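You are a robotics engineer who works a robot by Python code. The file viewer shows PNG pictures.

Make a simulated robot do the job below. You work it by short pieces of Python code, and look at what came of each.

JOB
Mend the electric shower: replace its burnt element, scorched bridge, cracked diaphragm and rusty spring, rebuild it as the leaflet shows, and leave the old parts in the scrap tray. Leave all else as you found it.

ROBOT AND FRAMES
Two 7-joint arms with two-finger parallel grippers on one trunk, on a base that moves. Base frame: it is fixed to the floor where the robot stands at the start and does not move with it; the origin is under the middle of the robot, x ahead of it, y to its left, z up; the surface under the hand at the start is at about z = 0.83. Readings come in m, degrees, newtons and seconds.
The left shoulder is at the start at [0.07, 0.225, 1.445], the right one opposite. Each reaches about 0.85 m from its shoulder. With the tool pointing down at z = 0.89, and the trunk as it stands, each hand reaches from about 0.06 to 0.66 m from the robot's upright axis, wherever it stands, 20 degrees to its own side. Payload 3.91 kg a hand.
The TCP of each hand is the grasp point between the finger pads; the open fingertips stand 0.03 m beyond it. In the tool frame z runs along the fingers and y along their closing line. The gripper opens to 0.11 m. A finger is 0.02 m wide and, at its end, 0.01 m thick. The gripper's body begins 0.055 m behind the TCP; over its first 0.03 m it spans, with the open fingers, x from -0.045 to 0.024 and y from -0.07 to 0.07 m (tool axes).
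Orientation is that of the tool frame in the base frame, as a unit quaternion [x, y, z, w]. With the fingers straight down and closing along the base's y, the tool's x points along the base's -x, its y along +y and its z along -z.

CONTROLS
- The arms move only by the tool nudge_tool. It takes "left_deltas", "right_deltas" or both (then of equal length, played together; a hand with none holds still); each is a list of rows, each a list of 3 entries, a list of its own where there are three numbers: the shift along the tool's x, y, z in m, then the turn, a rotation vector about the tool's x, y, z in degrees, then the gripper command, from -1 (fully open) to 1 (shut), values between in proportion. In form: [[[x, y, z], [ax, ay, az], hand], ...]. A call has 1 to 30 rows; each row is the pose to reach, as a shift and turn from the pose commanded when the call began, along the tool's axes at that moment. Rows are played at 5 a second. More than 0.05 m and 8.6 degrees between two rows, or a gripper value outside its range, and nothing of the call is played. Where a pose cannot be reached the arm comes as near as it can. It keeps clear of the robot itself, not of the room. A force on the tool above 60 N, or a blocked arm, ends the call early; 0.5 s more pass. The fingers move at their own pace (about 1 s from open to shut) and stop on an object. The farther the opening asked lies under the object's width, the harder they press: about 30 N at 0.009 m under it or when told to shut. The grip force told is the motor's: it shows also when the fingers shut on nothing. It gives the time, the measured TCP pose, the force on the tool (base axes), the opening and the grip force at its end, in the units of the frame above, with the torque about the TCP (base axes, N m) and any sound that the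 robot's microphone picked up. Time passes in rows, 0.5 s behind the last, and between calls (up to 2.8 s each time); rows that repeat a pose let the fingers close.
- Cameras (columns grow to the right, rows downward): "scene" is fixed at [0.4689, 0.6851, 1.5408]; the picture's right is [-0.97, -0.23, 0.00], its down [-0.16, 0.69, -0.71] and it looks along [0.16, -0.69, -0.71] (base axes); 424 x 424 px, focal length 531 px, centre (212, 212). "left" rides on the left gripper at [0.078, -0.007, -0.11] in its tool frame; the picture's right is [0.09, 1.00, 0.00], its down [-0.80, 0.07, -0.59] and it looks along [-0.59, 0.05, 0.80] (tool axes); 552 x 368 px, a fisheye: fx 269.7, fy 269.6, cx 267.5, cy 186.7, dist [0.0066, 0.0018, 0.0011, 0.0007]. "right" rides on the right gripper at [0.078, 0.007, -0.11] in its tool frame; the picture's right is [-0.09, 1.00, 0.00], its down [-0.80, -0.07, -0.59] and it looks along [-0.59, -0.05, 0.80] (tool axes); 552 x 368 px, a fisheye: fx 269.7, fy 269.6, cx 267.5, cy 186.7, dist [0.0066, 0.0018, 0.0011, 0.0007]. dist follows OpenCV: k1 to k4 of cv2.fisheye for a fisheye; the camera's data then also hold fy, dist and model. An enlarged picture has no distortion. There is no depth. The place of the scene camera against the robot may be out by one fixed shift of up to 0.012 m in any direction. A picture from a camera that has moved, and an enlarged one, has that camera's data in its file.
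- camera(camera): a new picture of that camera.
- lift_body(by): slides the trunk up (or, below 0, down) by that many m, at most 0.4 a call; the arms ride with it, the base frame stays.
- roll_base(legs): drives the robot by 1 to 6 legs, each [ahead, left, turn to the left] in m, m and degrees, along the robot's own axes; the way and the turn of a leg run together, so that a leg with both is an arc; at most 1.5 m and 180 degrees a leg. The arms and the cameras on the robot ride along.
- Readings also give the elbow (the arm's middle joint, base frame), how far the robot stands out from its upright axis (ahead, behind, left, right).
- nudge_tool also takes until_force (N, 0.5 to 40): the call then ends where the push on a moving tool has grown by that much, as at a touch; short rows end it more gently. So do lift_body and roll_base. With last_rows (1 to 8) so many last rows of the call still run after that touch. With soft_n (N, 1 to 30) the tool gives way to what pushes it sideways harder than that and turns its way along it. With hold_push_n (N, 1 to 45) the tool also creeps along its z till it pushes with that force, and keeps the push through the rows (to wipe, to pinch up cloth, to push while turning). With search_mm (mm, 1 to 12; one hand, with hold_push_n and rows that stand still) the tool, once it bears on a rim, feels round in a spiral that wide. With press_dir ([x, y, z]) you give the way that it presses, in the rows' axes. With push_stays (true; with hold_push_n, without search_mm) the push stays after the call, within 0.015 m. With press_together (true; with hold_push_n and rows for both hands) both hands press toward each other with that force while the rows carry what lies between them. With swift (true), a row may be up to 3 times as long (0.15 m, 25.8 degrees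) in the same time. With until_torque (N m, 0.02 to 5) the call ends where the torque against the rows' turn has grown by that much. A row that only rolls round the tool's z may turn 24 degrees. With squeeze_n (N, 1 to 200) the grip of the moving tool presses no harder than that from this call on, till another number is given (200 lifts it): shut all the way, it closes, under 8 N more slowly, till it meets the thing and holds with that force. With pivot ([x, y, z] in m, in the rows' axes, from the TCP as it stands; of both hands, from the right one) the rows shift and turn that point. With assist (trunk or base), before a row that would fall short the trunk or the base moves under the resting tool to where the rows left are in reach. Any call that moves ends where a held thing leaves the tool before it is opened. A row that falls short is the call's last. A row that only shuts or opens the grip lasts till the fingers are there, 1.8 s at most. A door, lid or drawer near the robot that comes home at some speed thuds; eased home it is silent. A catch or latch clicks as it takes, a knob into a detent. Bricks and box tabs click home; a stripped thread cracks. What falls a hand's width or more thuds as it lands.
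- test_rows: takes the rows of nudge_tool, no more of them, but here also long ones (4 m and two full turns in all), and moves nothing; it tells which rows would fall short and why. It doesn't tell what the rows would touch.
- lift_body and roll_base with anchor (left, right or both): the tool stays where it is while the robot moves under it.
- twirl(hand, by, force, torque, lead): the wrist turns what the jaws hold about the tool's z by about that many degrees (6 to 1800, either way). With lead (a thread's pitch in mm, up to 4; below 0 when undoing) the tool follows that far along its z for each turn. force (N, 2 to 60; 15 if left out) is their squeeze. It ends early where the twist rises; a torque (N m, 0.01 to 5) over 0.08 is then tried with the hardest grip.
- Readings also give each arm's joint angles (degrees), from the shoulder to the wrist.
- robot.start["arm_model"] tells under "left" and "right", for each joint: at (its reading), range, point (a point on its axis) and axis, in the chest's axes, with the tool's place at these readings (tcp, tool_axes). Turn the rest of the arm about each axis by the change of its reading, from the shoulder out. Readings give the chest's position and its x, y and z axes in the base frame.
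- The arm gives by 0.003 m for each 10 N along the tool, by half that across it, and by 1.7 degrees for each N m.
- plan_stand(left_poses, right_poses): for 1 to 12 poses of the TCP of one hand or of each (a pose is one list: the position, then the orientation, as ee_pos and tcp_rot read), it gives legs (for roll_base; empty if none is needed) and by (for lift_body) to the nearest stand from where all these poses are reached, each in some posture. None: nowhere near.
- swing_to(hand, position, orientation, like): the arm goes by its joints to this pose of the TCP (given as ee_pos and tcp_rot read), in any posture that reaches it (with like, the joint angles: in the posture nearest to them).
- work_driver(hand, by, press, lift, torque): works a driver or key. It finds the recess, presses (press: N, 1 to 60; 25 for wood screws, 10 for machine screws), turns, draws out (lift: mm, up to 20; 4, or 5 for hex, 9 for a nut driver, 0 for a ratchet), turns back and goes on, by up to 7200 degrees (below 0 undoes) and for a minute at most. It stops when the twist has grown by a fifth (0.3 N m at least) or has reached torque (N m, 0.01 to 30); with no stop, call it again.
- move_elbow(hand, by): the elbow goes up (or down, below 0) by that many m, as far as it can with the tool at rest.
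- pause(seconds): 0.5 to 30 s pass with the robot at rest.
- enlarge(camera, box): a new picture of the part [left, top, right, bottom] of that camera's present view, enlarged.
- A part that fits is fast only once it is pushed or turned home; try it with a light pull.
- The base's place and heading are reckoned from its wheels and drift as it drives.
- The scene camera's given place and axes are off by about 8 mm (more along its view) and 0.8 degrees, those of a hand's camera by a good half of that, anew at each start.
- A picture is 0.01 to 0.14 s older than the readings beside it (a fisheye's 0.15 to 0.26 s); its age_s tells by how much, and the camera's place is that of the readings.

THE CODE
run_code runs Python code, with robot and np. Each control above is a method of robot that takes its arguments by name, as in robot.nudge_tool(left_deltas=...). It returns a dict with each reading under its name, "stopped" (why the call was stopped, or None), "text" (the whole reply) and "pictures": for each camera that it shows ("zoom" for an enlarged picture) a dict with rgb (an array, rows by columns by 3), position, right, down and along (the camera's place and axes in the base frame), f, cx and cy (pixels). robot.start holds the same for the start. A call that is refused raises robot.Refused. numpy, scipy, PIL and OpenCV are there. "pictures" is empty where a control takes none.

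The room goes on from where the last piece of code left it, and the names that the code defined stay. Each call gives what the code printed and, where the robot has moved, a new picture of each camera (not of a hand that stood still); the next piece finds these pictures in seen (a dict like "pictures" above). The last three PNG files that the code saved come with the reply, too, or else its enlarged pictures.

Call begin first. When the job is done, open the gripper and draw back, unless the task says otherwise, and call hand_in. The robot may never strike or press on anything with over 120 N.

Request:
begin()

```text
The code runs in /workdir/runs/start0.
time_s: 0.0
left_ee_pos: [0.4381, 0.2646, 1.0265]
left_tcp_rot: [-0.001, 1.0, 0.0, -0.001]
left_force: [0.8, -0.9, 0.0]
left_moment: [0.01, -0.02, 0.0]
left_grip_width: 0.11
left_gripper_force: 0.1
left_joint angles: [56.7, 54.4, -75.0, 97.5, -79.4, -20.3, 128.7]
left_elbow: [0.23, 0.4573, 1.3416]
right_ee_pos: [0.4254, -0.126, 0.9835]
right_tcp_rot: [0.0, 1.0, -0.001, -0.001]
right_force: [0.7, 0.4, 0.8]
right_moment: [0.01, 0.02, -0.01]
right_grip_width: 0.1098
right_gripper_force: 0.0
right_joint angles: [-2.9, -0.4, -13.2, 100.7, -7.9, -98.0, 21.0]
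right_elbow: [0.0756, -0.2213, 1.144]
trunk travel left (down, up): [-0.94, 0.0]
robot x, y, heading: [0.004, 0.0004, -0.1]
stands out: [0.515, 0.265, 0.533, 0.279]
chest position: [0.0049, 0.0023, 1.4443]
chest axes: [[1.0, 0.0, -0.0033], [0.0, 1.0, -0.0011], [0.0033, 0.0011, 1.0]]
at 0 s; pictures: scene, right, left
```

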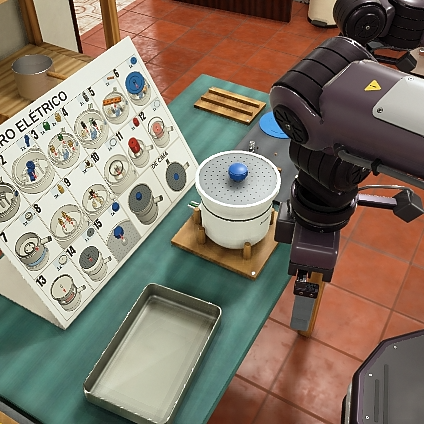

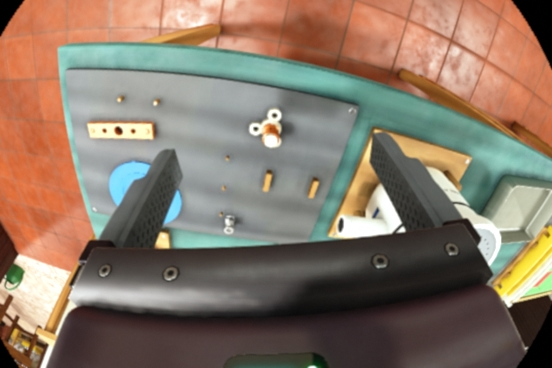

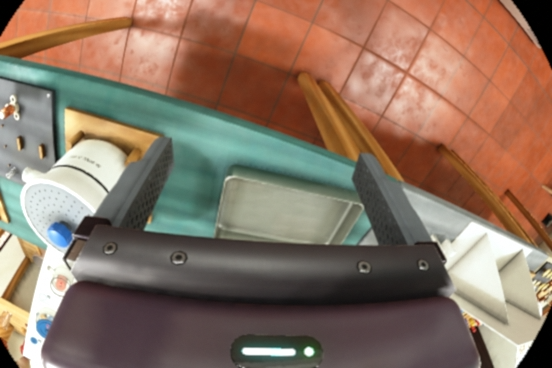

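```python
from PIL import Image
import json
print(robot.start.keys())
print(robot.start["text"][:3000] if "text" in robot.start else None)
def save(p,name,scale=1):
    im=Image.fromarray(p['rgb'])
    if scale!=1: im=im.resize((int(im.width*scale),int(im.height*scale)),Image.LANCZOS)
    im.save(name)
r=robot.enlarge(camera="scene",box=[0,30,210,240]); print(r['pictures']['zoom']['rgb'].shape); save(r['pictures']['zoom'],'a.png')
r=robot.enlarge(camera="scene",box=[0,130,210,340]); save(r['pictures']['zoom'],'b.png')
r=robot.enlarge(camera="scene",box=[160,130,310,280]); save(r['pictures']['zoom'],'c.png')
print({k:v for k,v in r['pictures']['zoom'].items() if k!='rgb'})
print(robot.start['arm_model'])
```

```text
dict_keys(['stopped', 'text', 'time_s', 'left_ee_pos', 'left_tcp_rot', 'left_force', 'left_moment', 'left_grip_width', 'left_gripper_force', 'left_joint angles', 'left_elbow', 'right_ee_pos', 'right_tcp_rot', 'right_force', 'right_moment', 'right_grip_width', 'right_gripper_force', 'right_joint angles', 'right_elbow', 'trunk travel left (down, up)', 'robot x, y, heading', 'stands out', 'chest position', 'chest axes', 'pictures', 'arm_model'])
time_s: 0.0
left_ee_pos: [0.4381, 0.2646, 1.0265]
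left_tcp_rot: [-0.001, 1.0, 0.0, -0.001]
left_force: [0.8, -0.9, 0.0]
left_moment: [0.01, -0.02, 0.0]
left_grip_width: 0.11
left_gripper_force: 0.1
left_joint angles: [56.7, 54.4, -75.0, 97.5, -79.4, -20.3, 128.7]
left_elbow: [0.23, 0.4573, 1.3416]
right_ee_pos: [0.4254, -0.126, 0.9835]
right_tcp_rot: [0.0, 1.0, -0.001, -0.001]
right_force: [0.7, 0.4, 0.8]
right_moment: [0.01, 0.02, -0.01]
right_grip_width: 0.1098
right_gripper_force: 0.0
right_joint angles: [-2.9, -0.4, -13.2, 100.7, -7.9, -98.0, 21.0]
right_elbow: [0.0756, -0.2213, 1.144]
trunk travel left (down, up): [-0.94, 0.0]
robot x, y, heading: [0.004, 0.0004, -0.1]
stands out: [0.515, 0.265, 0.533, 0.279]
chest position: [0.0049, 0.0023, 1.4443]
chest axes: [[1.0, 0.0, -0.0033], [0.0, 1.0, -0.0011], [0.0033, 0.0011, 1.0]]
(424, 424, 3)
{'position': array([0.4689, 0.6851, 1.5408]), 'right': array([-0.9732, -0.2301,  0.    ]), 'down': array([-0.1631,  0.6898, -0.7054]), 'along': array([ 0.1623, -0.6865, -0.7088]), 'f': 1502.1, 'cx': 147.0, 'cy': 231.8, 'age_s': 0.05}
{'left': {'at': [56.71, 54.36, -75.04, 97.49, -79.37, -20.27, 128.69], 'range': [[-66.0, 170.0], [-23.0, 147.0], [-147.0, 147.0], [2.0, 144.0], [-84.0, 84.0], [-115.0, 115.0], [-172.0, 172.0]], 'point': [[0.0652, 0.1534, 0.0006], [0.0652, 0.2234, 0.0007], [0.1091, 0.2966, -0.0279], [0.2276, 0.4561, -0.0988], [0.4469, 0.2815, -0.1541], [0.4311, 0.2613, -0.2246], [0.4314, 0.2614, -0.2796]], 'axis': [[0.0, -1.0, -0.0011], [0.5461, -0.0009, 0.8377], [-0.4882, -0.813, 0.3173], [-0.3518, -0.1494, -0.9241], [-0.5881, -0.7328, 0.3424], [-0.7807, 0.6249, -0.0034], [-0.0054, -0.0013, 1.0]], 'slides': [False, False, False, False, False, False, False], 'tcp': [0.4321, 0.2616, -0.4145], 'tool_axes': [[-1.0, -0.0002, -0.0054], [-0.0002, 1.0, 0.0012], [0.0054, 0.0013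, -1.0]]}, 'right': {'at': [-2.86, -0.42, -13.24, 100.72, -7.86, -97.98, 20.98], 'range': [[-66.0, 170.0], [-23.0, 147.0], [-147.0, 147.0], [2.0, 144.0], [-84.0, 84.0], [-115.0, 115.0], [-172.0, 172.0]], 'point': [[0.0652, -0.1566, 0.0002], [0.0652, -0.2266, 0.0002], [0.061, -0.2258, -0.0897], [0.0707, -0.2195, -0.3004], [0.3482, -0.1547, -0.2793], [0.4174, -0.1282, -0.2685], [0.4178, -0.1281, -0.3235]], 'axis': [[0.0, -1.0, -0.0011], [-0.9989, -0.0001, 0.0466], [-0.0466, 0.0084, -0.9989], [0.2284, -0.9734, -0.0189], [0.1352, 0.0509, -0.9895], [0.3581, -0.9337, 0.0009], [0.0056, 0.0012, -1.0]], 'slides': [False, False, False, False, False, False, False], 'tcp': [0.4185, -0.1279, -0.4585], 'tool_axes': [[-1.0, 0.0, -0.0056], [0.0, 1.0, 0.0012], [0.0056, 0.0012, -1.0]]}}
at 0 s; pictures: a.png, b.png, c.png
```

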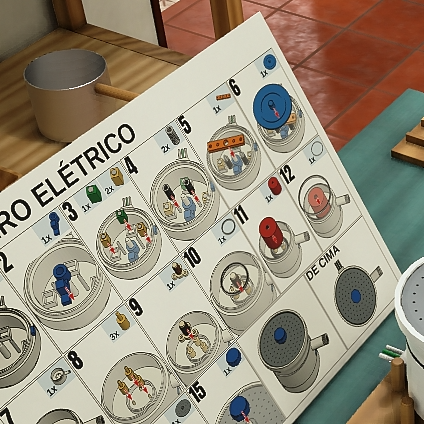

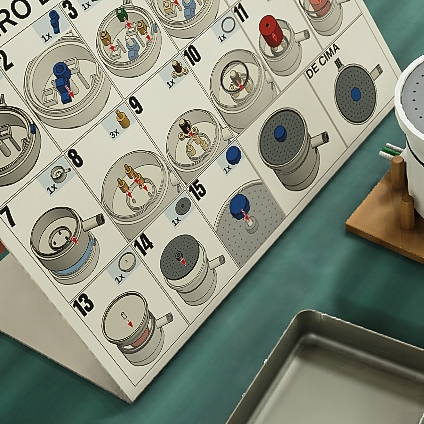

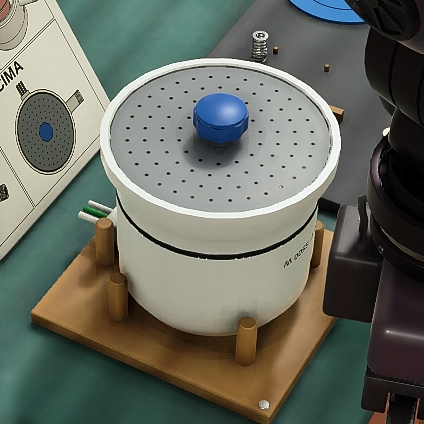

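```python
def zoom(cam,box):
    r=robot.enlarge(camera=cam,box=[int(round(v)) for v in box]); return r['pictures']['zoom']
def mosaic(ps,name,cols=3):
    ims=[p['rgb'] if isinstance(p,dict) else p for p in ps]
    h=max(i.shape[0] for i in ims); w=max(i.shape[1] for i in ims)
    rows=(len(ims)+cols-1)//cols
    M=np.zeros((rows*h,cols*w,3),np.uint8)
    for k,i in enumerate(ims):
        M[(k//cols)*h:(k//cols)*h+i.shape[0],(k%cols)*w:(k%cols)*w+i.shape[1]]=i
    Image.fromarray(M).save(name)
cs=[(28,195),(32,165),(62,143),(90,125),(113,103),(137,82)]
ps=[zoom('scene',[max(0,x-35),y-35,max(0,x-35)+70,y+35]) for x,y in cs]
mosaic(ps,'a.png')
cs=[(32,243),(65,216),(94,193),(118,167),(138,146),(157,126)]
ps=[zoom('scene',[max(0,x-35),y-35,max(0,x-35)+70,y+35]) for x,y in cs]
mosaic(ps,'b.png')
cs=[(62,287),(93,259),(120,233),(145,205),(175,175),(35,110)]
ps=[zoom('scene',[max(0,x-35),y-35,max(0,x-35)+70,y+35]) for x,y in cs]
mosaic(ps,'c.png')
```

```text
at 0 s; pictures: a.png, b.png, c.png
```

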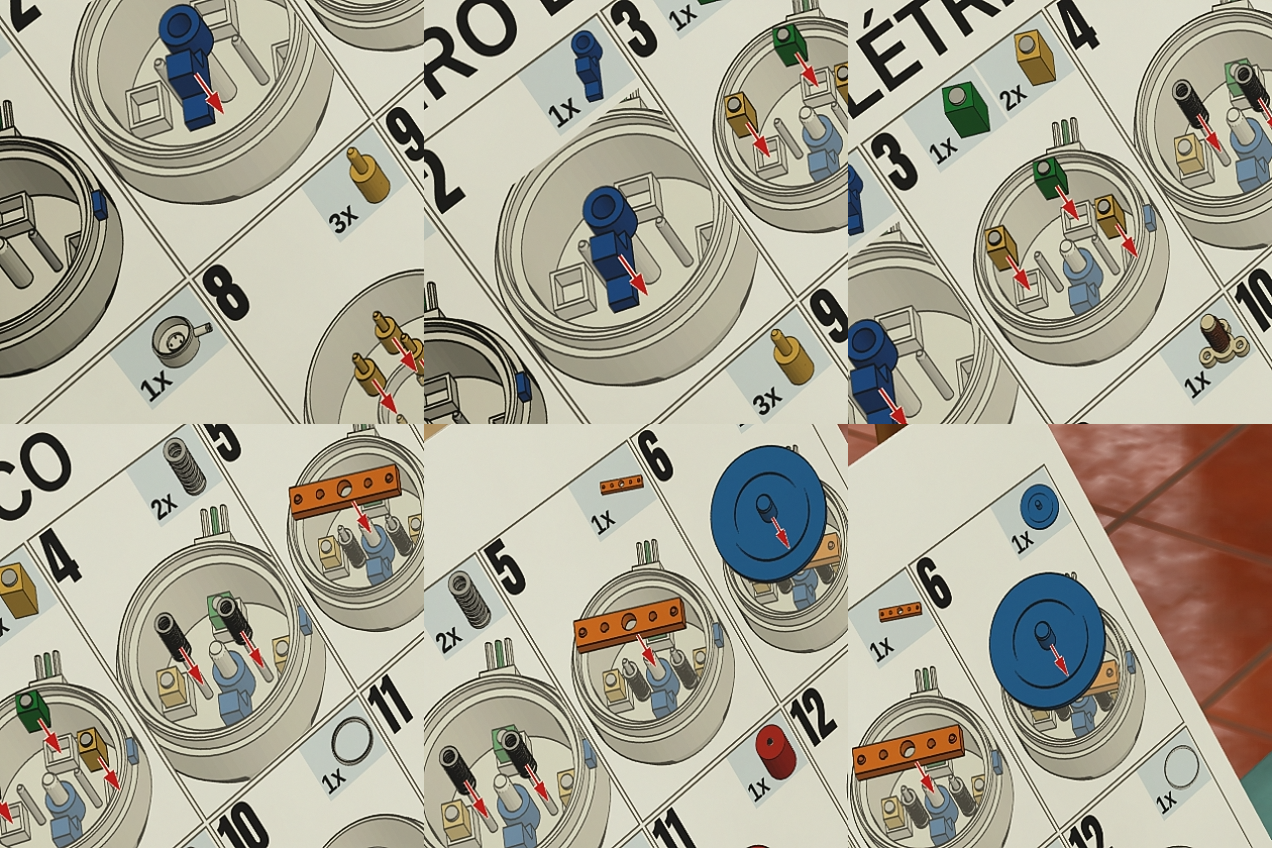

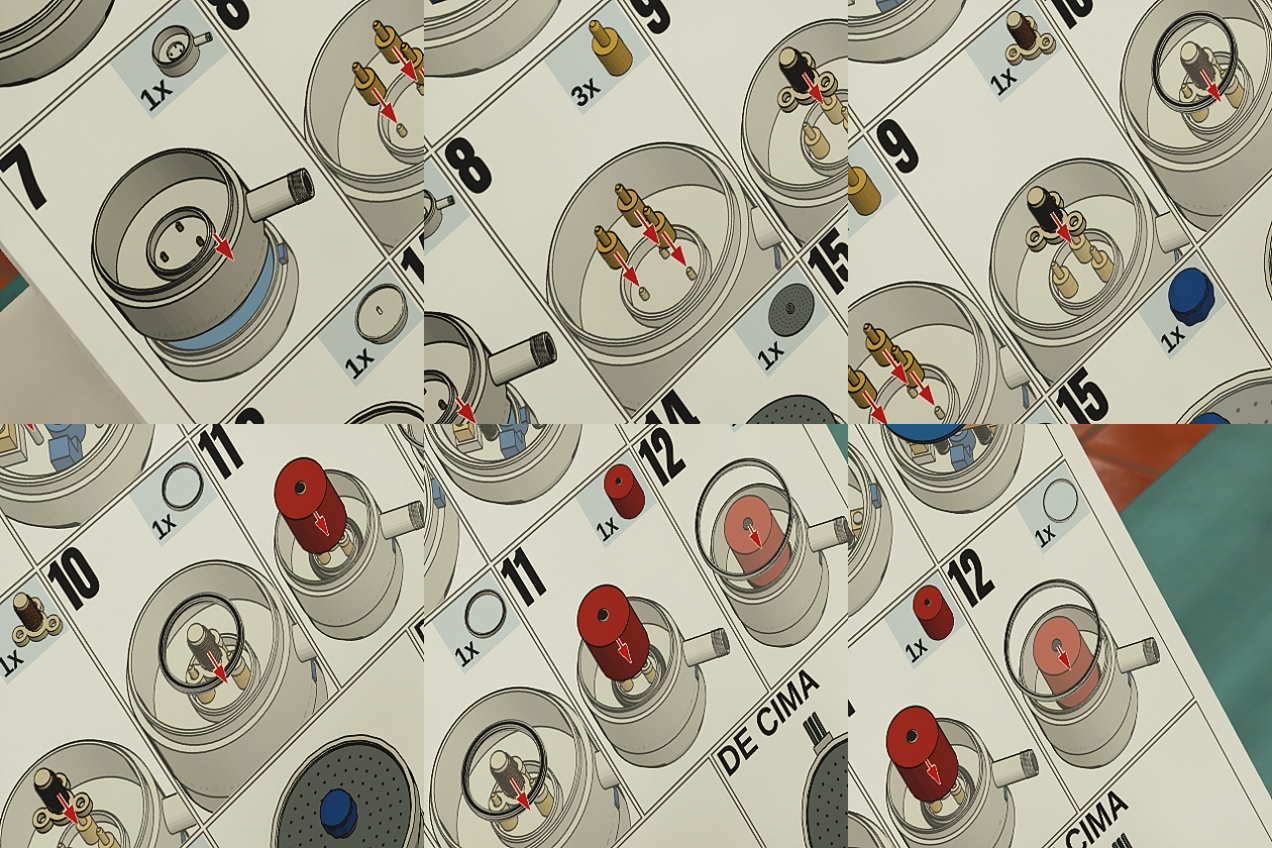

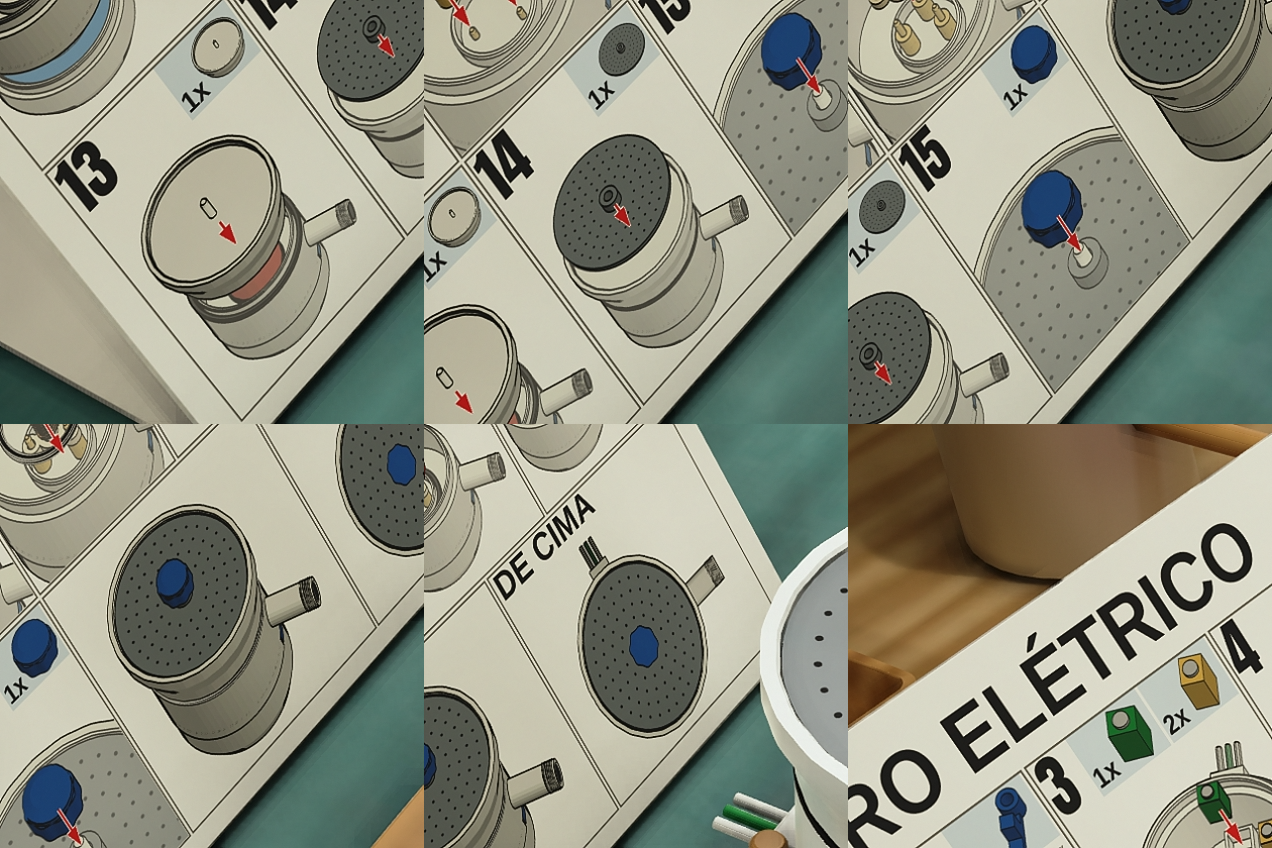

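```python
p1=zoom('right',[50,40,230,260]); p2=zoom('right',[190,70,370,250]); p3=zoom('right',[320,110,520,270])
print(p1['rgb'].shape,p2['rgb'].shape,p3['rgb'].shape)
print({k:v for k,v in p1.items() if k!='rgb'})
print({k:v for k,v in robot.start['pictures']['right'].items() if k!='rgb'})
p4=zoom('left',[0,80,180,260]); p5=zoom('left',[190,130,390,270]); p6=zoom('scene',[185,60,305,180])
mosaic([p1,p2,p3,p4,p5,p6],'a.png')
```

```text
(552, 552, 3) (552, 552, 3) (552, 552, 3)
{'position': array([ 0.3483, -0.1198,  1.0939]), 'right': array([ 0.0884,  0.9961, -0.0016]), 'down': array([ 0.8016, -0.0702,  0.5937]), 'along': array([ 0.5913, -0.0538, -0.8047]), 'f': 473.2, 'cx': 591.7, 'cy': 381.2, 'age_s': 0.217}
{'position': array([ 0.3483, -0.1198,  1.0939]), 'right': array([ 0.0884,  0.9961, -0.0016]), 'down': array([ 0.8016, -0.0702,  0.5937]), 'along': array([ 0.5913, -0.0538, -0.8047]), 'f': 269.7, 'cx': 267.5, 'cy': 186.7, 'fy': 269.6, 'dist': array([0.0066, 0.0018, 0.0011, 0.0007]), 'model': 'fisheye', 'age_s': 0.217}
at 0 s; pictures: a.png
```

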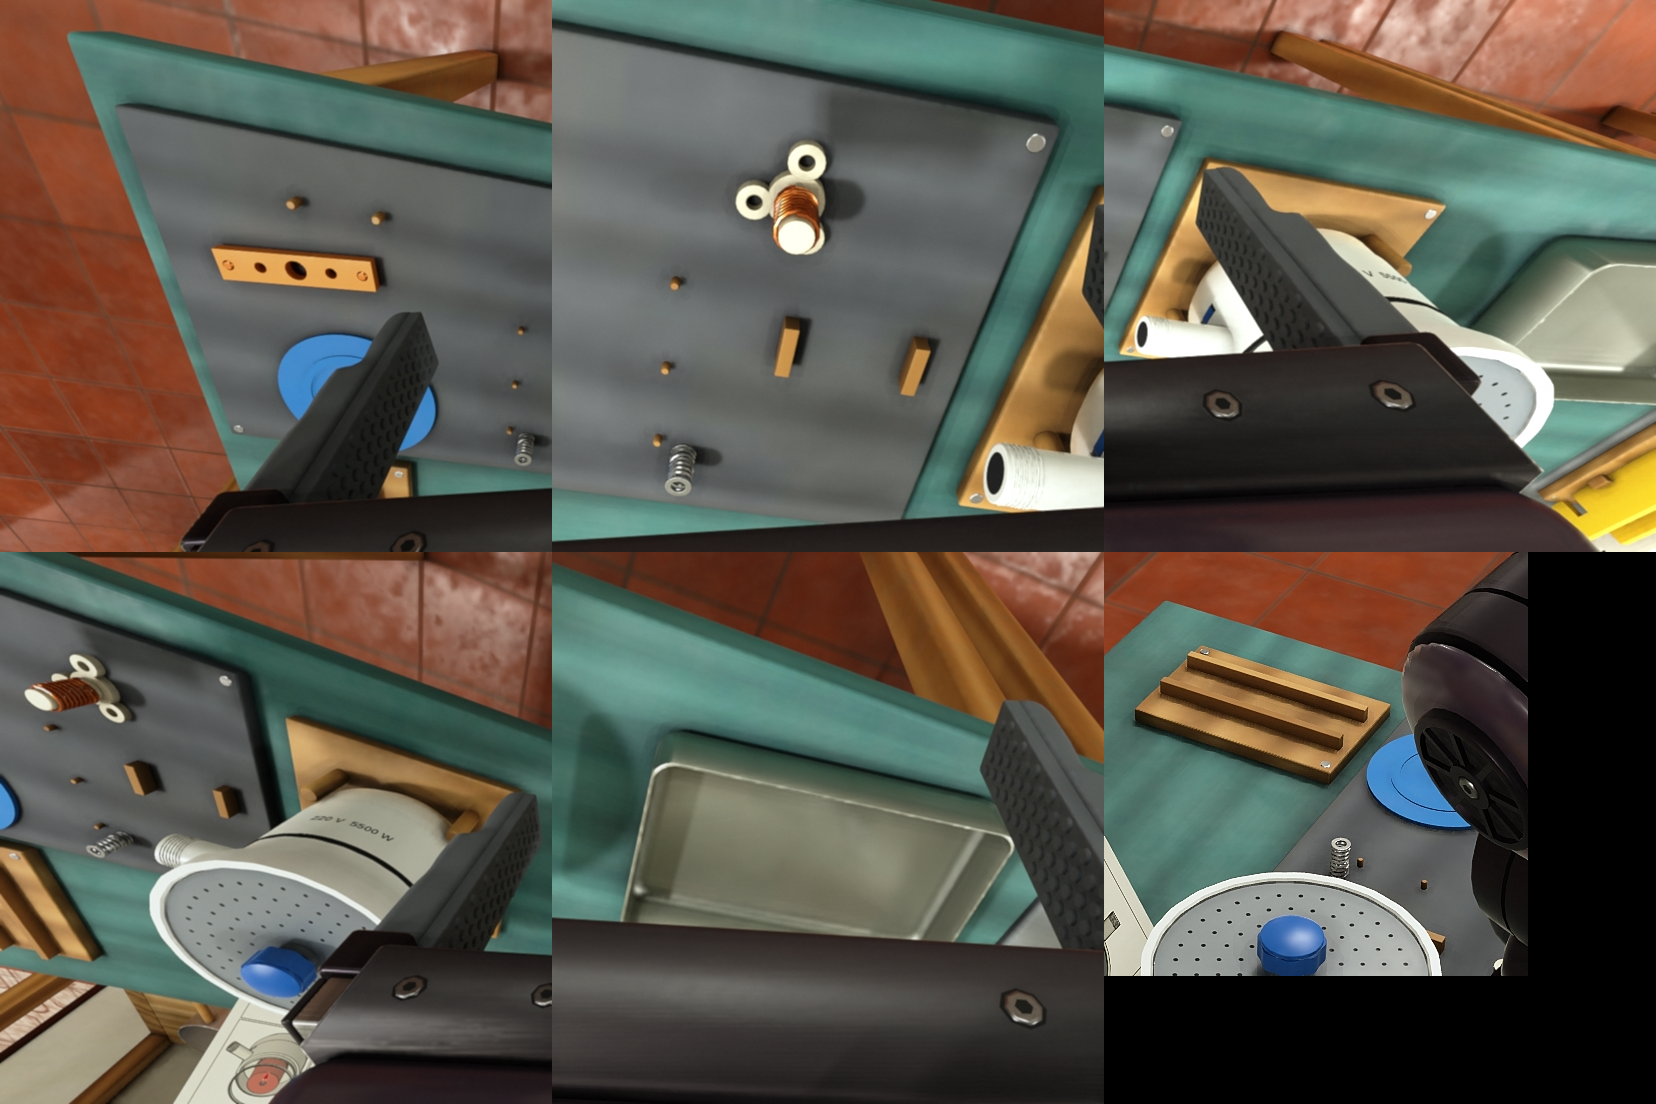

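```python
import cv2, pickle, os
from scipy.spatial.transform import Rotation as Rot, Slerp
from scipy.optimize import least_squares
from PIL import ImageDraw
np.set_printoptions(precision=4,suppress=True,linewidth=160)
S=dict(robot.start)
GR={'left':-1.0,'right':-1.0}
def upd(r):
    for k,v in r.items():
        if k not in('pictures',): S[k]=v
    return r
def pos(h): return np.array(S[h+'_ee_pos'],float)
def rot(h): return Rot.from_quat(S[h+'_tcp_rot']).as_matrix()
R0=np.diag([-1.,1,-1])
def Rz(a): return Rot.from_euler('z',a,degrees=True).as_matrix()
def Ry(a): return Rot.from_euler('y',a,degrees=True).as_matrix()
def Rx(a): return Rot.from_euler('x',a,degrees=True).as_matrix()
def RD(yaw=0,pitch=0,roll=0):
    # pitch>0: fingers point back toward the robot, so the camera looks more straight down
    return Rz(yaw)@Ry(pitch)@Rx(roll)@R0
def ypr(R):
    return Rot.from_matrix(R@R0.T).as_euler('ZYX',degrees=True)
def gw(w): return float(np.clip(1-2*w/0.11,-1,1))
def st(h,r=None):
    print(h,'p',pos(h),'ypr',np.round(ypr(rot(h)),2),'F',S[h+'_force'],'M',S[h+'_moment'],'w',S[h+'_grip_width'],'gf',S[h+'_gripper_force'],'t',S['time_s'],'stop',S.get('stopped'))
def extra(r):
    L=[l for l in r['text'].split('\n') if not any(l.startswith(k) for k in ('time_s','left_','right_','trunk travel','robot x','stands out','chest '))]
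    if L: print('  >>',' | '.join(L))
def mkrows(h,way,step=0.03,astep=7.0,g=None,p0=None,Rs=None):
    p0=pos(h) if p0 is None else p0; Rs=rot(h) if Rs is None else Rs
    g=GR[h] if g is None else g
    rows=[];pa,Ra=p0,Rs
    for (pb,Rb) in way:
        pb=pa if pb is None else np.array(pb,float); Rb=Ra if Rb is None else Rb
        rv=Rot.from_matrix(Ra.T@Rb).as_rotvec()
        n=max(1,int(np.ceil(max(np.linalg.norm(pb-pa)/step,np.degrees(np.linalg.norm(rv))/astep)-1e-9)))
        for i in range(1,n+1):
            p=pa+(pb-pa)*i/n; R=Ra@Rot.from_rotvec(rv*i/n).as_matrix()
            rows.append([(Rs.T@(p-p0)).tolist(),np.degrees(Rot.from_matrix(Rs.T@R).as_rotvec()).tolist(),g])
        pa,Ra=pb,Rb
    return rows
def nud(h,rows,quiet=False,**kw):
    r=upd(robot.nudge_tool(**{h+'_deltas':rows},**kw)); GR[h]=rows[-1][2]
    if not quiet or r['stopped']: extra(r)
    return r
def go(h,p=None,R=None,step=0.03,astep=7.0,g=None,fix=True,quiet=False,**kw):
    p=pos(h) if p is None else np.array(p,float); R=rot(h) if R is None else R
    for k in range(6):
        rows=mkrows(h,[(p,R)],step,astep,g)
        more=len(rows)>30
        r=nud(h,rows[:30],**kw)
        if r['stopped'] or not more: break
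    if fix and not r['stopped'] and not kw:
        e=np.linalg.norm(p-pos(h)); a=np.degrees(Rot.from_matrix(rot(h).T@R).magnitude())
        if (e>0.0004 or a>0.3) and e<0.01:
            r=nud(h,mkrows(h,[(p,R)],step,astep,g))
    if not quiet: st(h)
    return r
def grip(h,w=None,g=None,n=1,**kw):
    g=gw(w) if g is None else g
    r=nud(h,[[[0,0,0],[0,0,0],g]]*n,**kw); st(h); return r
def test(h,way):
    rows=mkrows(h,way,step=5,astep=170)
    r=robot.test_rows(**{h+'_deltas':rows}); print(r['text']); return r
def cam(c):
    return robot.camera(camera=c)['pictures'][c]
def ray(p,u,v):
    x=(u-p['cx'])/p['f']; y=(v-p['cy'])/p.get('fy',p['f'])
    if p.get('model')=='fisheye':
        td=np.hypot(x,y); t=td; k=p['dist']
        for _ in range(10): t=td/(1+k[0]*t**2+k[1]*t**4+k[2]*t**6+k[3]*t**8)
        s=np.sin(t)/max(td,1e-9); d=np.array([x*s,y*s,np.cos(t)])
    else: d=np.array([x,y,1.])
    d=d[0]*np.array(p['right'])+d[1]*np.array(p['down'])+d[2]*np.array(p['along'])
    return np.array(p['position'],float),d/np.linalg.norm(d)
def proj(p,X):
    X=np.atleast_2d(np.array(X,float))-p['position']
    c=np.stack([X@p['right'],X@p['down'],X@p['along']],1)
    if p.get('model')=='fisheye':
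        rr=np.hypot(c[:,0],c[:,1]); t=np.arctan2(rr,c[:,2]); k=p['dist']
        td=t*(1+k[0]*t**2+k[1]*t**4+k[2]*t**6+k[3]*t**8)
        uv=np.stack([p['cx']+p['f']*td*c[:,0]/rr,p['cy']+p['fy']*td*c[:,1]/rr],1)
    else: uv=np.stack([p['cx']+p['f']*c[:,0]/c[:,2],p['cy']+p['f']*c[:,1]/c[:,2]],1)
    return uv if len(uv)>1 else uv[0]
def onz(p,u,v,z):
    o,d=ray(p,u,v); return o+d*(z-o[2])/d[2]
def tri(obs):
    A=np.zeros((3,3));b=np.zeros(3);L=[]
    for p,u,v in obs:
        o,d=ray(p,u,v); M=np.eye(3)-np.outer(d,d); A+=M;b+=M@o;L.append((M,o))
    X=np.linalg.solve(A,b); return X,[round(float(np.linalg.norm(M@(X-o)))*1000,2) for M,o in L]
P=robot.start['pictures']
for n,(u,v) in dict(elem=(268,128),bridge=(119,130),dia=(145,190),spring=(229,218),matc1=(357,107),matc2=(66,69),matc3=(92,213),tabc=(59,45),stand1=(374,128),stand2=(472,159)).items():
    print(n,onz(P['right'],u,v,0.835))
print('knob',tri([(P['scene'],238,170),(P['left'],58,236)]))
for n,(u,v) in dict(t1=(149,284),t2=(221,308),t3=(84,392),rack=(230,104),leaf1=(67,330),leaf2=(197,168),tab=(203,74)).items():
    print(n,onz(P['scene'],u,v,0.84))
```

```text
elem [ 0.4629 -0.1299  0.835 ]
bridge [ 0.443  -0.2999  0.835 ]
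dia [ 0.53   -0.2955  0.835 ]
spring [ 0.5853 -0.1923  0.835 ]
matc1 [ 0.4445 -0.0358  0.835 ]
matc2 [ 0.3558 -0.3473  0.835 ]
matc3 [ 0.5649 -0.4083  0.835 ]
tabc [ 0.3261 -0.3479  0.835 ]
stand1 [ 0.4694 -0.0144  0.835 ]
stand2 [0.5162 0.1432 0.835 ]
knob (array([0.5812, 0.0223, 0.9661]), [0.51, 0.51])
t1 [0.6916 0.1922 0.84  ]
t2 [0.5664 0.211  0.84  ]
t3 [0.7214 0.3912 0.84  ]
rack [ 0.6703 -0.3492  0.84  ]
leaf1 [0.786  0.3041 0.84  ]
leaf2 [ 0.6879 -0.1091  0.84  ]
tab [ 0.7637 -0.4639  0.84  ]
at 0 s; pictures: none, as the robot has not moved
```

```python
print(onz(P['right'],218,30,0),onz(P['left'],130,22,0),onz(P['right'],402,73,0),onz(P['left'],303,77,0),onz(P['left'],322,82,0),onz(P['left'],440,148,0))
go('right',[0.42,-0.2,1.12],RD(-16,30))
go('left',[0.42,0.27,1.12],RD(-16,30))
```

```text
[ 0.3857 -0.3169  0.    ] [ 0.383  -0.3285  0.    ] [0.5958 0.4384 0.    ] [0.6089 0.4265 0.    ] [0.6203 0.5111 0.    ] [0.8523 1.2378 0.    ]
  >> right hand out of reach, approached as far as the arm can: row 1 (row 1: the arm would meet the robot's body; short by 0.009 m and 2.0 degrees) | right joints allow a turn about the tool's z of: [200.0, 0.0]
right p [ 0.4231 -0.1362  0.9989] ypr [-1.48  3.33  0.53] F [-0.2, -0.1, 0.5] M [-0.02, 0.02, -0.02] w 0.1098 gf 0.1 t 1.8 stop None
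  >> left joints allow a turn about the tool's z of: [290.0, -50.0]
  >> left joints allow a turn about the tool's z of: [290.0, -50.0]
left p [0.4202 0.2701 1.1215] ypr [-15.92  30.11   0.12] F [-1.0, 0.0, -0.7] M [-0.02, -0.02, 0.02] w 0.11 gf 0.0 t 4.8 stop None
at 5 s; pictures: scene, right, left
```

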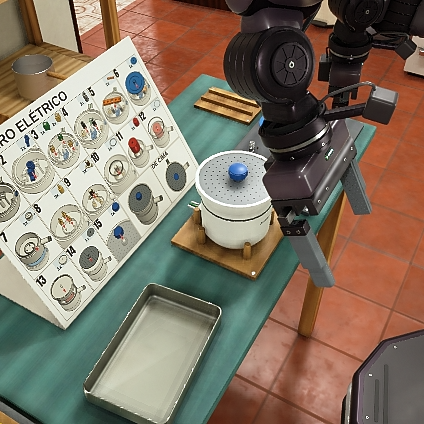

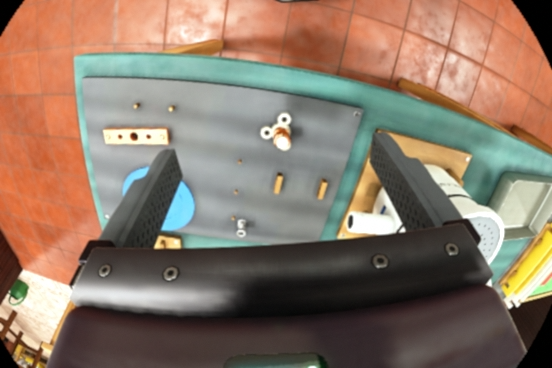

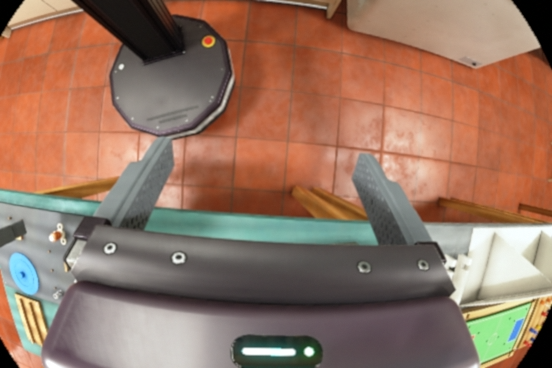

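```python
AM=robot.start['arm_model']
def fk(h,q,full=False):
    m=AM[h]; R=np.eye(3); t=np.zeros(3); pts=[];axs=[]
    for i in range(7):
        a=np.array(m['axis'][i]);a=a/np.linalg.norm(a); p=np.array(m['point'][i])
        pts.append(R@p+t); axs.append(R@a)
        Ri=Rot.from_rotvec(a*np.radians(q[i]-m['at'][i])).as_matrix()
        t=R@(p-Ri@p)+t; R=R@Ri
    P_=R@np.array(m['tcp'])+t; Rt=R@np.array(m['tool_axes']).T
    return (P_,Rt,np.array(pts),np.array(axs)) if full else (P_,Rt)
def chest(): return np.array(S['chest position']),np.array(S['chest axes']).T
def ik(h,p,R,q0,ch=None,wreg=0.002):
    c,C=chest() if ch is None else ch
    pc=C.T@(np.array(p)-c); Rc=C.T@R
    rg=np.array(AM[h]['range']); mid=rg.mean(1); half=(rg[:,1]-rg[:,0])/2
    def f(q):
        a,b=fk(h,q); u,_,vt=np.linalg.svd(b); b=u@vt
        return np.r_[(a-pc)*10,Rot.from_matrix(b.T@Rc).as_rotvec()*2,wreg*((q-mid)/half)**3]
    s=least_squares(f,np.clip(q0,rg[:,0]+1,rg[:,1]-1),bounds=(rg[:,0],rg[:,1]),max_nfev=80,x_scale=50)
    e=np.linalg.norm(s.fun[:6]); q=s.x
    el=C@fk(h,q,True)[2][3]+c
    return np.round(q,0),round(e,4),round(np.min(np.minimum(q-rg[:,0],rg[:,1]-q))),el
for h in('left','right'):
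    c,C=chest(); a,b=fk(h,S[h+'_joint angles']); print(C@a+c,pos(h),S[h+'_joint angles'])
for adv in (0.06,0.12):
  for dz in (0,-0.1):
    ch=(np.array([0.96*adv,-0.27*adv,1.444+dz]),Rz(-16))
    print('adv',adv,'dz',dz)
    for n,p in dict(sh_lo=(0.58,0.02,0.87),sh_hi=(0.58,0.02,1.08),rack=(0.67,-0.35,0.87),bridge=(0.44,-0.3,0.85),el=(0.46,-0.13,0.86),tray=(0.63,0.25,0.9)).items():
        print(' ',n,*ik('right',p,RD(-16),[20,20,-13,80,-8,-90,20],ch))
```

```text
[0.4157 0.2681 1.1219] [0.4202 0.2701 1.1215] [104.8, 31.0, -132.2, 86.9, -83.2, 31.3, 118.8]
[ 0.4195 -0.1386  1.0002] [ 0.4227 -0.1367  0.9985] [-1.7, -6.8, -3.7, 100.9, -25.5, -104.1, 30.2]
adv 0.06 dz 0
  sh_lo [ 37. -23. -45.  25. -21. -56.  68.] 0.4371 0 [ 0.2614 -0.1745  1.2368]
  sh_hi [ 30. -23. -40.  64.  -3. -96.  48.] 0.2883 0 [ 0.2364 -0.1688  1.217 ]
  rack [ 53.  -5.  -4.   7.  -0. -51.   7.] 0.5434 5 [ 0.3062 -0.2918  1.2795]
  bridge [  8.   8. -14.  69. -34. -73.  45.] 0.0 31 [ 0.1082 -0.3044  1.1524]
  el [ 17.   0. -38.  62. -37. -72.  73.] 0.0 23 [ 0.1615 -0.27    1.1625]
  tray [ 37. -23. -72.  39. -25. -39. 100.] 1.7584 0 [ 0.2574 -0.1687  1.2352]
adv 0.06 dz -0.1
  sh_lo [ 40. -23. -40.  35. -37. -72.  80.] 0.2052 0 [ 0.2736 -0.1794  1.1478]
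  sh_hi [  43.  -23.  -52.   67.   48. -115.    9.] 0.3212 0 [ 0.2798 -0.1783  1.1552]
  rack [ 61.  -6.  -3.   7.  -0. -65.   7.] 0.1583 5 [ 0.3269 -0.2951  1.2171]
  bridge [  1.   1. -13.  91.  18. -93.  -5.] 0.0 22 [ 0.085  -0.2576  1.0448]
  el [  7.  -4. -35.  85.  10. -93.  25.] 0.0 19 [ 0.1161 -0.235   1.0497]
  tray [ 45. -23. -71.  46. -36. -43. 112.] 1.5716 0 [ 0.2816 -0.1759  1.1583]
adv 0.12 dz 0
  sh_lo [ 32. -23. -49.  30. -22. -62.  73.] 0.203 0 [ 0.3008 -0.1846  1.2226]
  sh_hi [  25.  -23.  -48.   70.   16. -102.   36.] 0.0921 0 [ 0.2744 -0.1773  1.2057]
  rack [ 51.  -6.  -5.   7.  -0. -56.   8.] 0.1457 5 [ 0.3595 -0.3043  1.2724]
  bridge [ -3.  10. -13.  82. -33. -74.  46.] 0.0 33 [ 0.106  -0.3133  1.147 ]
  el [  8.   5. -41.  74. -37. -75.  77.] 0.0 28 [ 0.1701 -0.2957  1.1498]
  tray [ 33. -23. -74.  43. -24. -43. 101.] 1.5843 0 [ 0.2978 -0.1798  1.222 ]
adv 0.12 dz -0.1
  sh_lo [ 31. -23. -41.  46. -34. -82.  80.] 0.0341 0 [ 0.2969 -0.1854  1.1191]
  sh_hi [  34.  -23.  -52.   77.   31. -115.   27.] 0.1549 0 [ 0.3075 -0.1859  1.128 ]
  rack [ 47.   2. -13.  32. -42. -75.  49.] 0.0 25 [ 0.3386 -0.3356  1.1542]
  bridge [ -9.   4. -16. 102.  22. -93.  -6.] 0.0 22 [ 0.0849 -0.2733  1.0451]
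  el [ -0.   2. -43.  95.  18. -94.  24.] 0.0 21 [ 0.1305 -0.2686  1.0438]
  tray [ 39. -23. -71.  51. -35. -49. 112.] 1.429 0 [ 0.3203 -0.1866  1.1397]
at 5 s; pictures: none, as the robot has not moved
```

```python
import time
def _rv(a,t):
    K=np.array([[0,-a[2],a[1]],[a[2],0,-a[0]],[-a[1],a[0],0]]); return np.eye(3)+np.sin(t)*K+(1-np.cos(t))*K@K
AMN={h:dict(ax=np.array(m['axis'])/np.linalg.norm(m['axis'],axis=1)[:,None],pt=np.array(m['point']),at=np.array(m['at']),rg=np.array(m['range']),tcp=np.array(m['tcp']),T=Rot.from_matrix(np.array(m['tool_axes']).T).as_matrix()) for h,m in AM.items()}
def fk(h,q,full=False):
    m=AMN[h]; R=np.eye(3); t=np.zeros(3); pts=np.zeros((7,3));axs=np.zeros((7,3)); d=np.radians(np.array(q)-m['at'])
    for i in range(7):
        a=m['ax'][i]; p=m['pt'][i]; pts[i]=R@p+t; axs[i]=R@a
        Ri=_rv(a,d[i]); t=R@(p-Ri@p)+t; R=R@Ri
    return (R@m['tcp']+t,R@m['T'],pts,axs) if full else (R@m['tcp']+t,R@m['T'])
def ik(h,p,R,q0,ch=None,it=60):
    c,C=chest() if ch is None else ch
    pc=C.T@(np.array(p)-c); Rc=C.T@R; rg=AMN[h]['rg']; q=np.array(q0,float)
    for k in range(it):
        a,b,pts,axs=fk(h,q,True); E=Rc@b.T
        w=0.5*np.array([E[2,1]-E[1,2],E[0,2]-E[2,0],E[1,0]-E[0,1]])
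        if np.trace(E)<1: w=Rot.from_matrix(E).as_rotvec()
        e=np.r_[pc-a,0.3*w]; J=np.vstack([np.cross(axs,a-pts).T,0.3*axs.T])
        Ji=J.T@np.linalg.inv(J@J.T+1e-4*np.eye(6))
        g=np.exp(-(q-rg[:,0])/12)-np.exp(-(rg[:,1]-q)/12)
        dq=np.degrees(Ji@e)+(np.eye(7)-Ji@J)@g*(25 if k<it-8 else 0)
        dq*=min(1,20/max(1e-9,np.abs(dq).max())); q=np.clip(q+dq,rg[:,0],rg[:,1])
    err=np.linalg.norm(e)
    return np.round(q,0),round(err,4),round(np.min(np.minimum(q-rg[:,0],rg[:,1]-q))),C@pts[3]+c
U=np.array([np.cos(np.radians(-16)),np.sin(np.radians(-16)),0]); V=np.array([-U[1],U[0],0])
def T(u,v,z): return u*U+v*V+np.array([0,0,z])
seeds={'right':[[20,20,-30,80,-20,-70,50],[57,54,-75,97,-70,-20,110]],'left':[[20,20,-30,80,-20,-70,50],[57,54,-75,97,-70,-20,110]]}
def best(h,p,R,ch):
    o=[ik(h,p,R,s,ch,40) for s in seeds[h]]
    o.sort(key=lambda s:(s[1]>0.002,-s[2] if s[1]<=0.002 else s[1])); return o[0]
tg=dict(sh_lo=('right',.552,.18,.86),sh_hi=('right',.552,.18,1.06),rack=('right',.74,-.15,.86),bri=('right',.508,-.166,.85),el=('right',.48,0,.85),elhi=('right',.48,0,1.06),Lsh=('left',.552,.18,.86),Lshhi=('left',.552,.18,1.06),Ltray=('left',.535,.42,.88))
t0=time.time()
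for u in (0.12,0.17,0.22):
  for v in (0.12,0.17,0.22):
    for dz in (0,-0.08):
      ch=(T(u,v,1.444+dz),Rz(-16)); out=[]
      for n,(h,a,b,c_) in tg.items():
        s=best(h,T(a,b,c_),RD(-16),ch); out.append(f"{n}:{s[2] if s[1]<0.002 else 'X'}")
      print(u,v,dz,' '.join(out))
print(time.time()-t0)
```

```text
0.12 0.12 0 sh_lo:15 sh_hi:8 rack:X bri:38 el:34 elhi:5 Lsh:26 Lshhi:8 Ltray:33
0.12 0.12 -0.08 sh_lo:14 sh_hi:X rack:30 bri:26 el:26 elhi:X Lsh:21 Lshhi:3 Ltray:24
0.12 0.17 0 sh_lo:23 sh_hi:7 rack:X bri:36 el:36 elhi:11 Lsh:23 Lshhi:6 Ltray:32
0.12 0.17 -0.08 sh_lo:18 sh_hi:X rack:27 bri:28 el:25 elhi:4 Lsh:19 Lshhi:0 Ltray:23
0.12 0.22 0 sh_lo:25 sh_hi:7 rack:X bri:37 el:37 elhi:17 Lsh:20 Lshhi:8 Ltray:31
0.12 0.22 -0.08 sh_lo:20 sh_hi:1 rack:22 bri:29 el:24 elhi:13 Lsh:15 Lshhi:X Ltray:22
0.17 0.12 0 sh_lo:21 sh_hi:6 rack:28 bri:38 el:38 elhi:6 Lsh:29 Lshhi:5 Ltray:33
0.17 0.12 -0.08 sh_lo:17 sh_hi:X rack:32 bri:28 el:28 elhi:X Lsh:24 Lshhi:X Ltray:24
0.17 0.17 0 sh_lo:24 sh_hi:5 rack:26 bri:40 el:40 elhi:7 Lsh:26 Lshhi:5 Ltray:31
0.17 0.17 -0.08 sh_lo:21 sh_hi:X rack:36 bri:30 el:27 elhi:X Lsh:22 Lshhi:X Ltray:23
0.17 0.22 0 sh_lo:28 sh_hi:5 rack:19 bri:41 el:40 elhi:15 Lsh:23 Lshhi:6 Ltray:32
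0.17 0.22 -0.08 sh_lo:23 sh_hi:X rack:38 bri:32 el:25 elhi:7 Lsh:19 Lshhi:X Ltray:22
0.22 0.12 0 sh_lo:23 sh_hi:5 rack:36 bri:42 el:44 elhi:9 Lsh:33 Lshhi:5 Ltray:37
0.22 0.12 -0.08 sh_lo:21 sh_hi:X rack:29 bri:31 el:30 elhi:X Lsh:25 Lshhi:X Ltray:26
0.22 0.17 0 sh_lo:28 sh_hi:5 rack:39 bri:45 el:44 elhi:6 Lsh:30 Lshhi:5 Ltray:34
0.22 0.17 -0.08 sh_lo:24 sh_hi:X rack:30 bri:35 el:29 elhi:X Lsh:24 Lshhi:X Ltray:24
0.22 0.22 0 sh_lo:32 sh_hi:5 rack:39 bri:47 el:41 elhi:8 Lsh:25 Lshhi:5 Ltray:34
0.22 0.22 -0.08 sh_lo:24 sh_hi:X rack:31 bri:38 el:28 elhi:X Lsh:23 Lshhi:X Ltray:22
8.141891717910767
at 5 s; pictures: none, as the robot has not moved
```

```python
go('left',[0.27,0.30,1.04],RD(0,0))
q=ik('right',[0.27,-0.27,1.02],RD(0),[20,30,-40,100,-40,-60,60]); print(q)
r=upd(robot.swing_to(hand='right',position=[0.27,-0.27,1.02],orientation=Rot.from_matrix(RD(0)).as_quat().tolist(),like=q[0].tolist())); extra(r); st('right'); print(S['right_joint angles'],S['left_joint angles'])
```

```text
>> left joints allow a turn about the tool's z of: [300.0, -30.0]
  >> left joints allow a turn about the tool's z of: [310.0, -30.0]
left p [0.2701 0.2986 1.0417] ypr [ 0.   -0.23  0.  ] F [-0.3, -0.7, 0.4] M [0.05, 0.02, 0.0] w 0.11 gf 0.0 t 9.9 stop None
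(array([ -34.,    5.,    1.,  132.,   28., -100.,  -26.]), np.float64(0.0), 12, array([-0.0812, -0.2497,  1.1757]))
Traceback (most recent call last):
  File "code8", line 4, in <module>
    r=upd(robot.swing_to(hand='right',position=[0.27,-0.27,1.02],orientation=Rot.from_matrix(RD(0)).as_quat().tolist(),like=q[0].tolist())); extra(r); st('right'); print(S['right_joint angles'],S['left_joint angles'])
          ~~~~~~~~~~~~~~^^^^^^^^^^^^^^^^^^^^^^^^^^^^^^^^^^^^^^^^^^^^^^^^^^^^^^^^^^^^^^^^^^^^^^^^^^^^^^^^^^^^^^^^^^^^^^^^^^^^^^^^^^^^^^^^^^
Refused: it found no way there; nothing moved
at 10 s; pictures: scene, left
```

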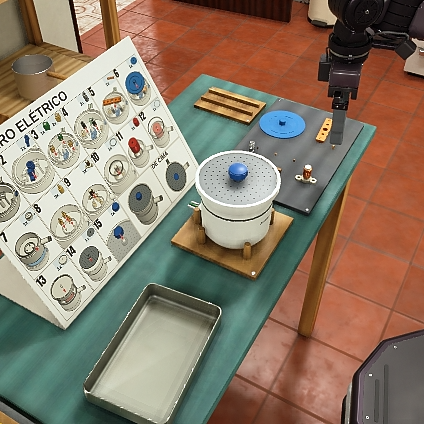

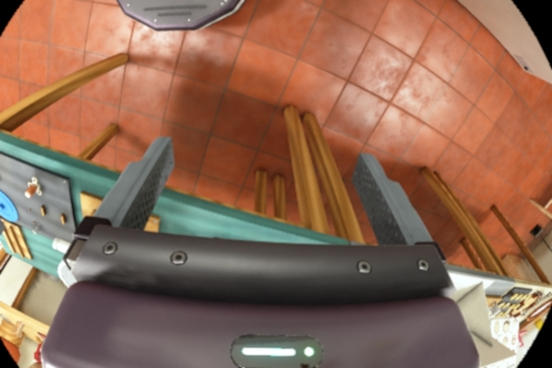

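```python
SC0=[zoom('scene',b) for b in ([240,85,370,215],[165,140,305,280],[75,275,225,424])]; SCF=cam('scene')
r=upd(robot.move_elbow(hand='right',by=0.15)); extra(r); print(S['right_joint angles'],S['right_elbow'])
test('right',[([0.30,-0.28,1.03],RD(0))])
mosaic(SC0,'a.png')
```

```text
>> right hand out of reach, approached as far as the arm can: row 1
[-1.3, -7.6, -3.3, 102.0, -25.5, -105.9, 29.7] [0.083, -0.184, 1.1377]
right hand would fall short: row 1 (row 1: the arm would meet the robot's body; short by 0.189 m and 4.0 degrees; another posture of the arm reaches the last pose; with assist the robot looks for a place from which the rows are in reach)
at 11 s; pictures: scene, a.png
```

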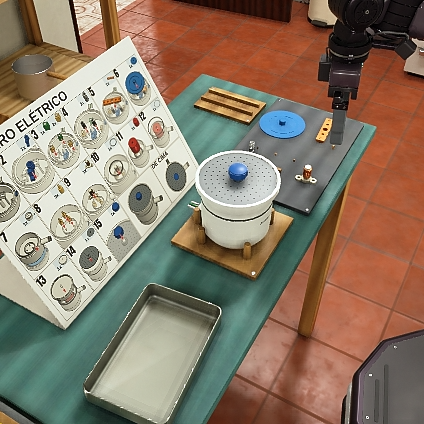

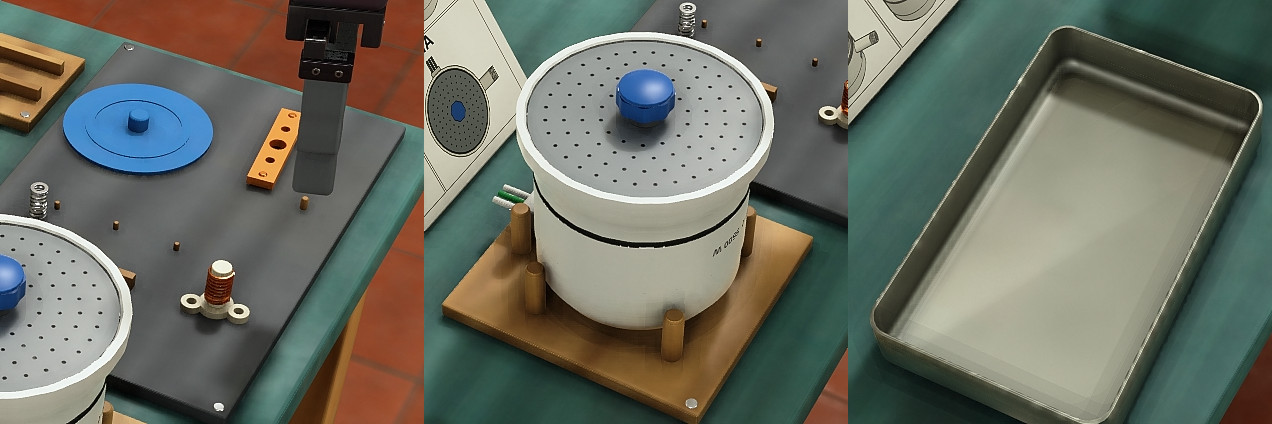

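```python
r=upd(robot.roll_base(legs=[[-0.2,0,0]])); extra(r); print(S['robot x, y, heading'])
for tgt in ([0.10,-0.30,1.04],[0.2,-0.3,1.04],[0.22,-0.22,1.0]):
    try:
        r=upd(robot.swing_to(hand='right',position=tgt,orientation=Rot.from_matrix(RD(0)).as_quat().tolist(),like=[40,55,-60,110,-65,-30,105])); extra(r); st('right'); print(S['right_joint angles'],S['left_joint angles']); break
    except robot.Refused as e: print(tgt,e)
```

```text
>> stops so far: 1 | stopped in leg 1: the robot was blocked (the scanner: something stands in the base's way); the commanded pose is now the measured one
[-0.1779, 0.0023, 0.2]
  >> stops so far: 1
right p [ 0.0996 -0.3006  1.04  ] ypr [ 0.23 -0.11 -0.  ] F [0.7, -0.1, 0.1] M [-0.03, 0.0, 0.01] w 0.1098 gf 0.1 t 20.9 stop None
[27.4, 82.5, -56.7, 131.2, -71.5, -24.0, 132.3] [100.9, 80.2, -134.5, 132.9, -62.9, -20.8, 136.8]
at 21 s; pictures: scene, right, left
```

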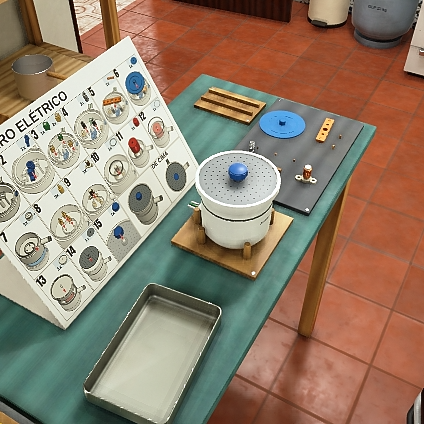

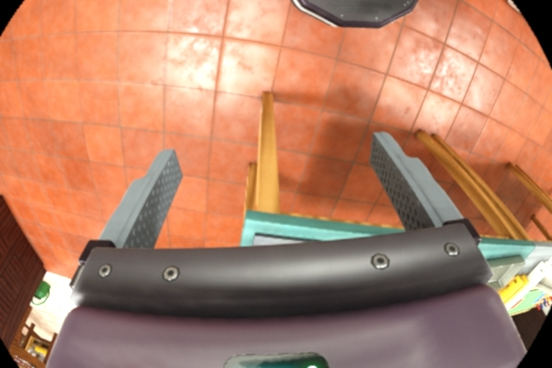

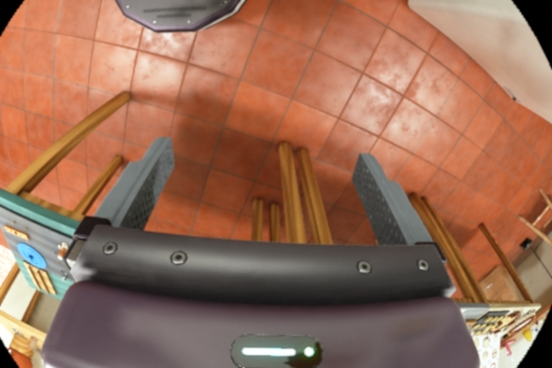

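```python
r=upd(robot.roll_base(legs=[[0.2,0,0],[0,0,-16.2],[0.18,0.181,0]])); extra(r); print(S['robot x, y, heading'],S['chest position'],S['left_elbow'],S['right_elbow']); st('left'); st('right')
def tv(p): p=np.array(p); return np.array([p@U,p@V,p[2]])
print(tv(pos('left')),tv(pos('right')))
```

```text
>> stops so far: 1
[0.2485, 0.1232, -16.3] [0.2525, 0.1232, 1.4345] [0.524, 0.5821, 1.4303] [0.2043, -0.4041, 1.391]
left p [0.5933 0.3325 1.0416] ypr [-16.44   0.37   0.18] F [0.0, -0.9, 0.5] M [0.03, -0.01, 0.04] w 0.11 gf 0.2 t 25.7 stop None
right p [ 0.4299 -0.2432  1.0406] ypr [-16.33   0.11  -0.02] F [0.1, -0.4, 0.2] M [0.0, 0.0, 0.04] w 0.1098 gf 0.0 t 25.7 stop None
[0.4787 0.4832 1.0416] [ 0.4803 -0.1153  1.0406]
at 26 s; pictures: scene, right, left
```

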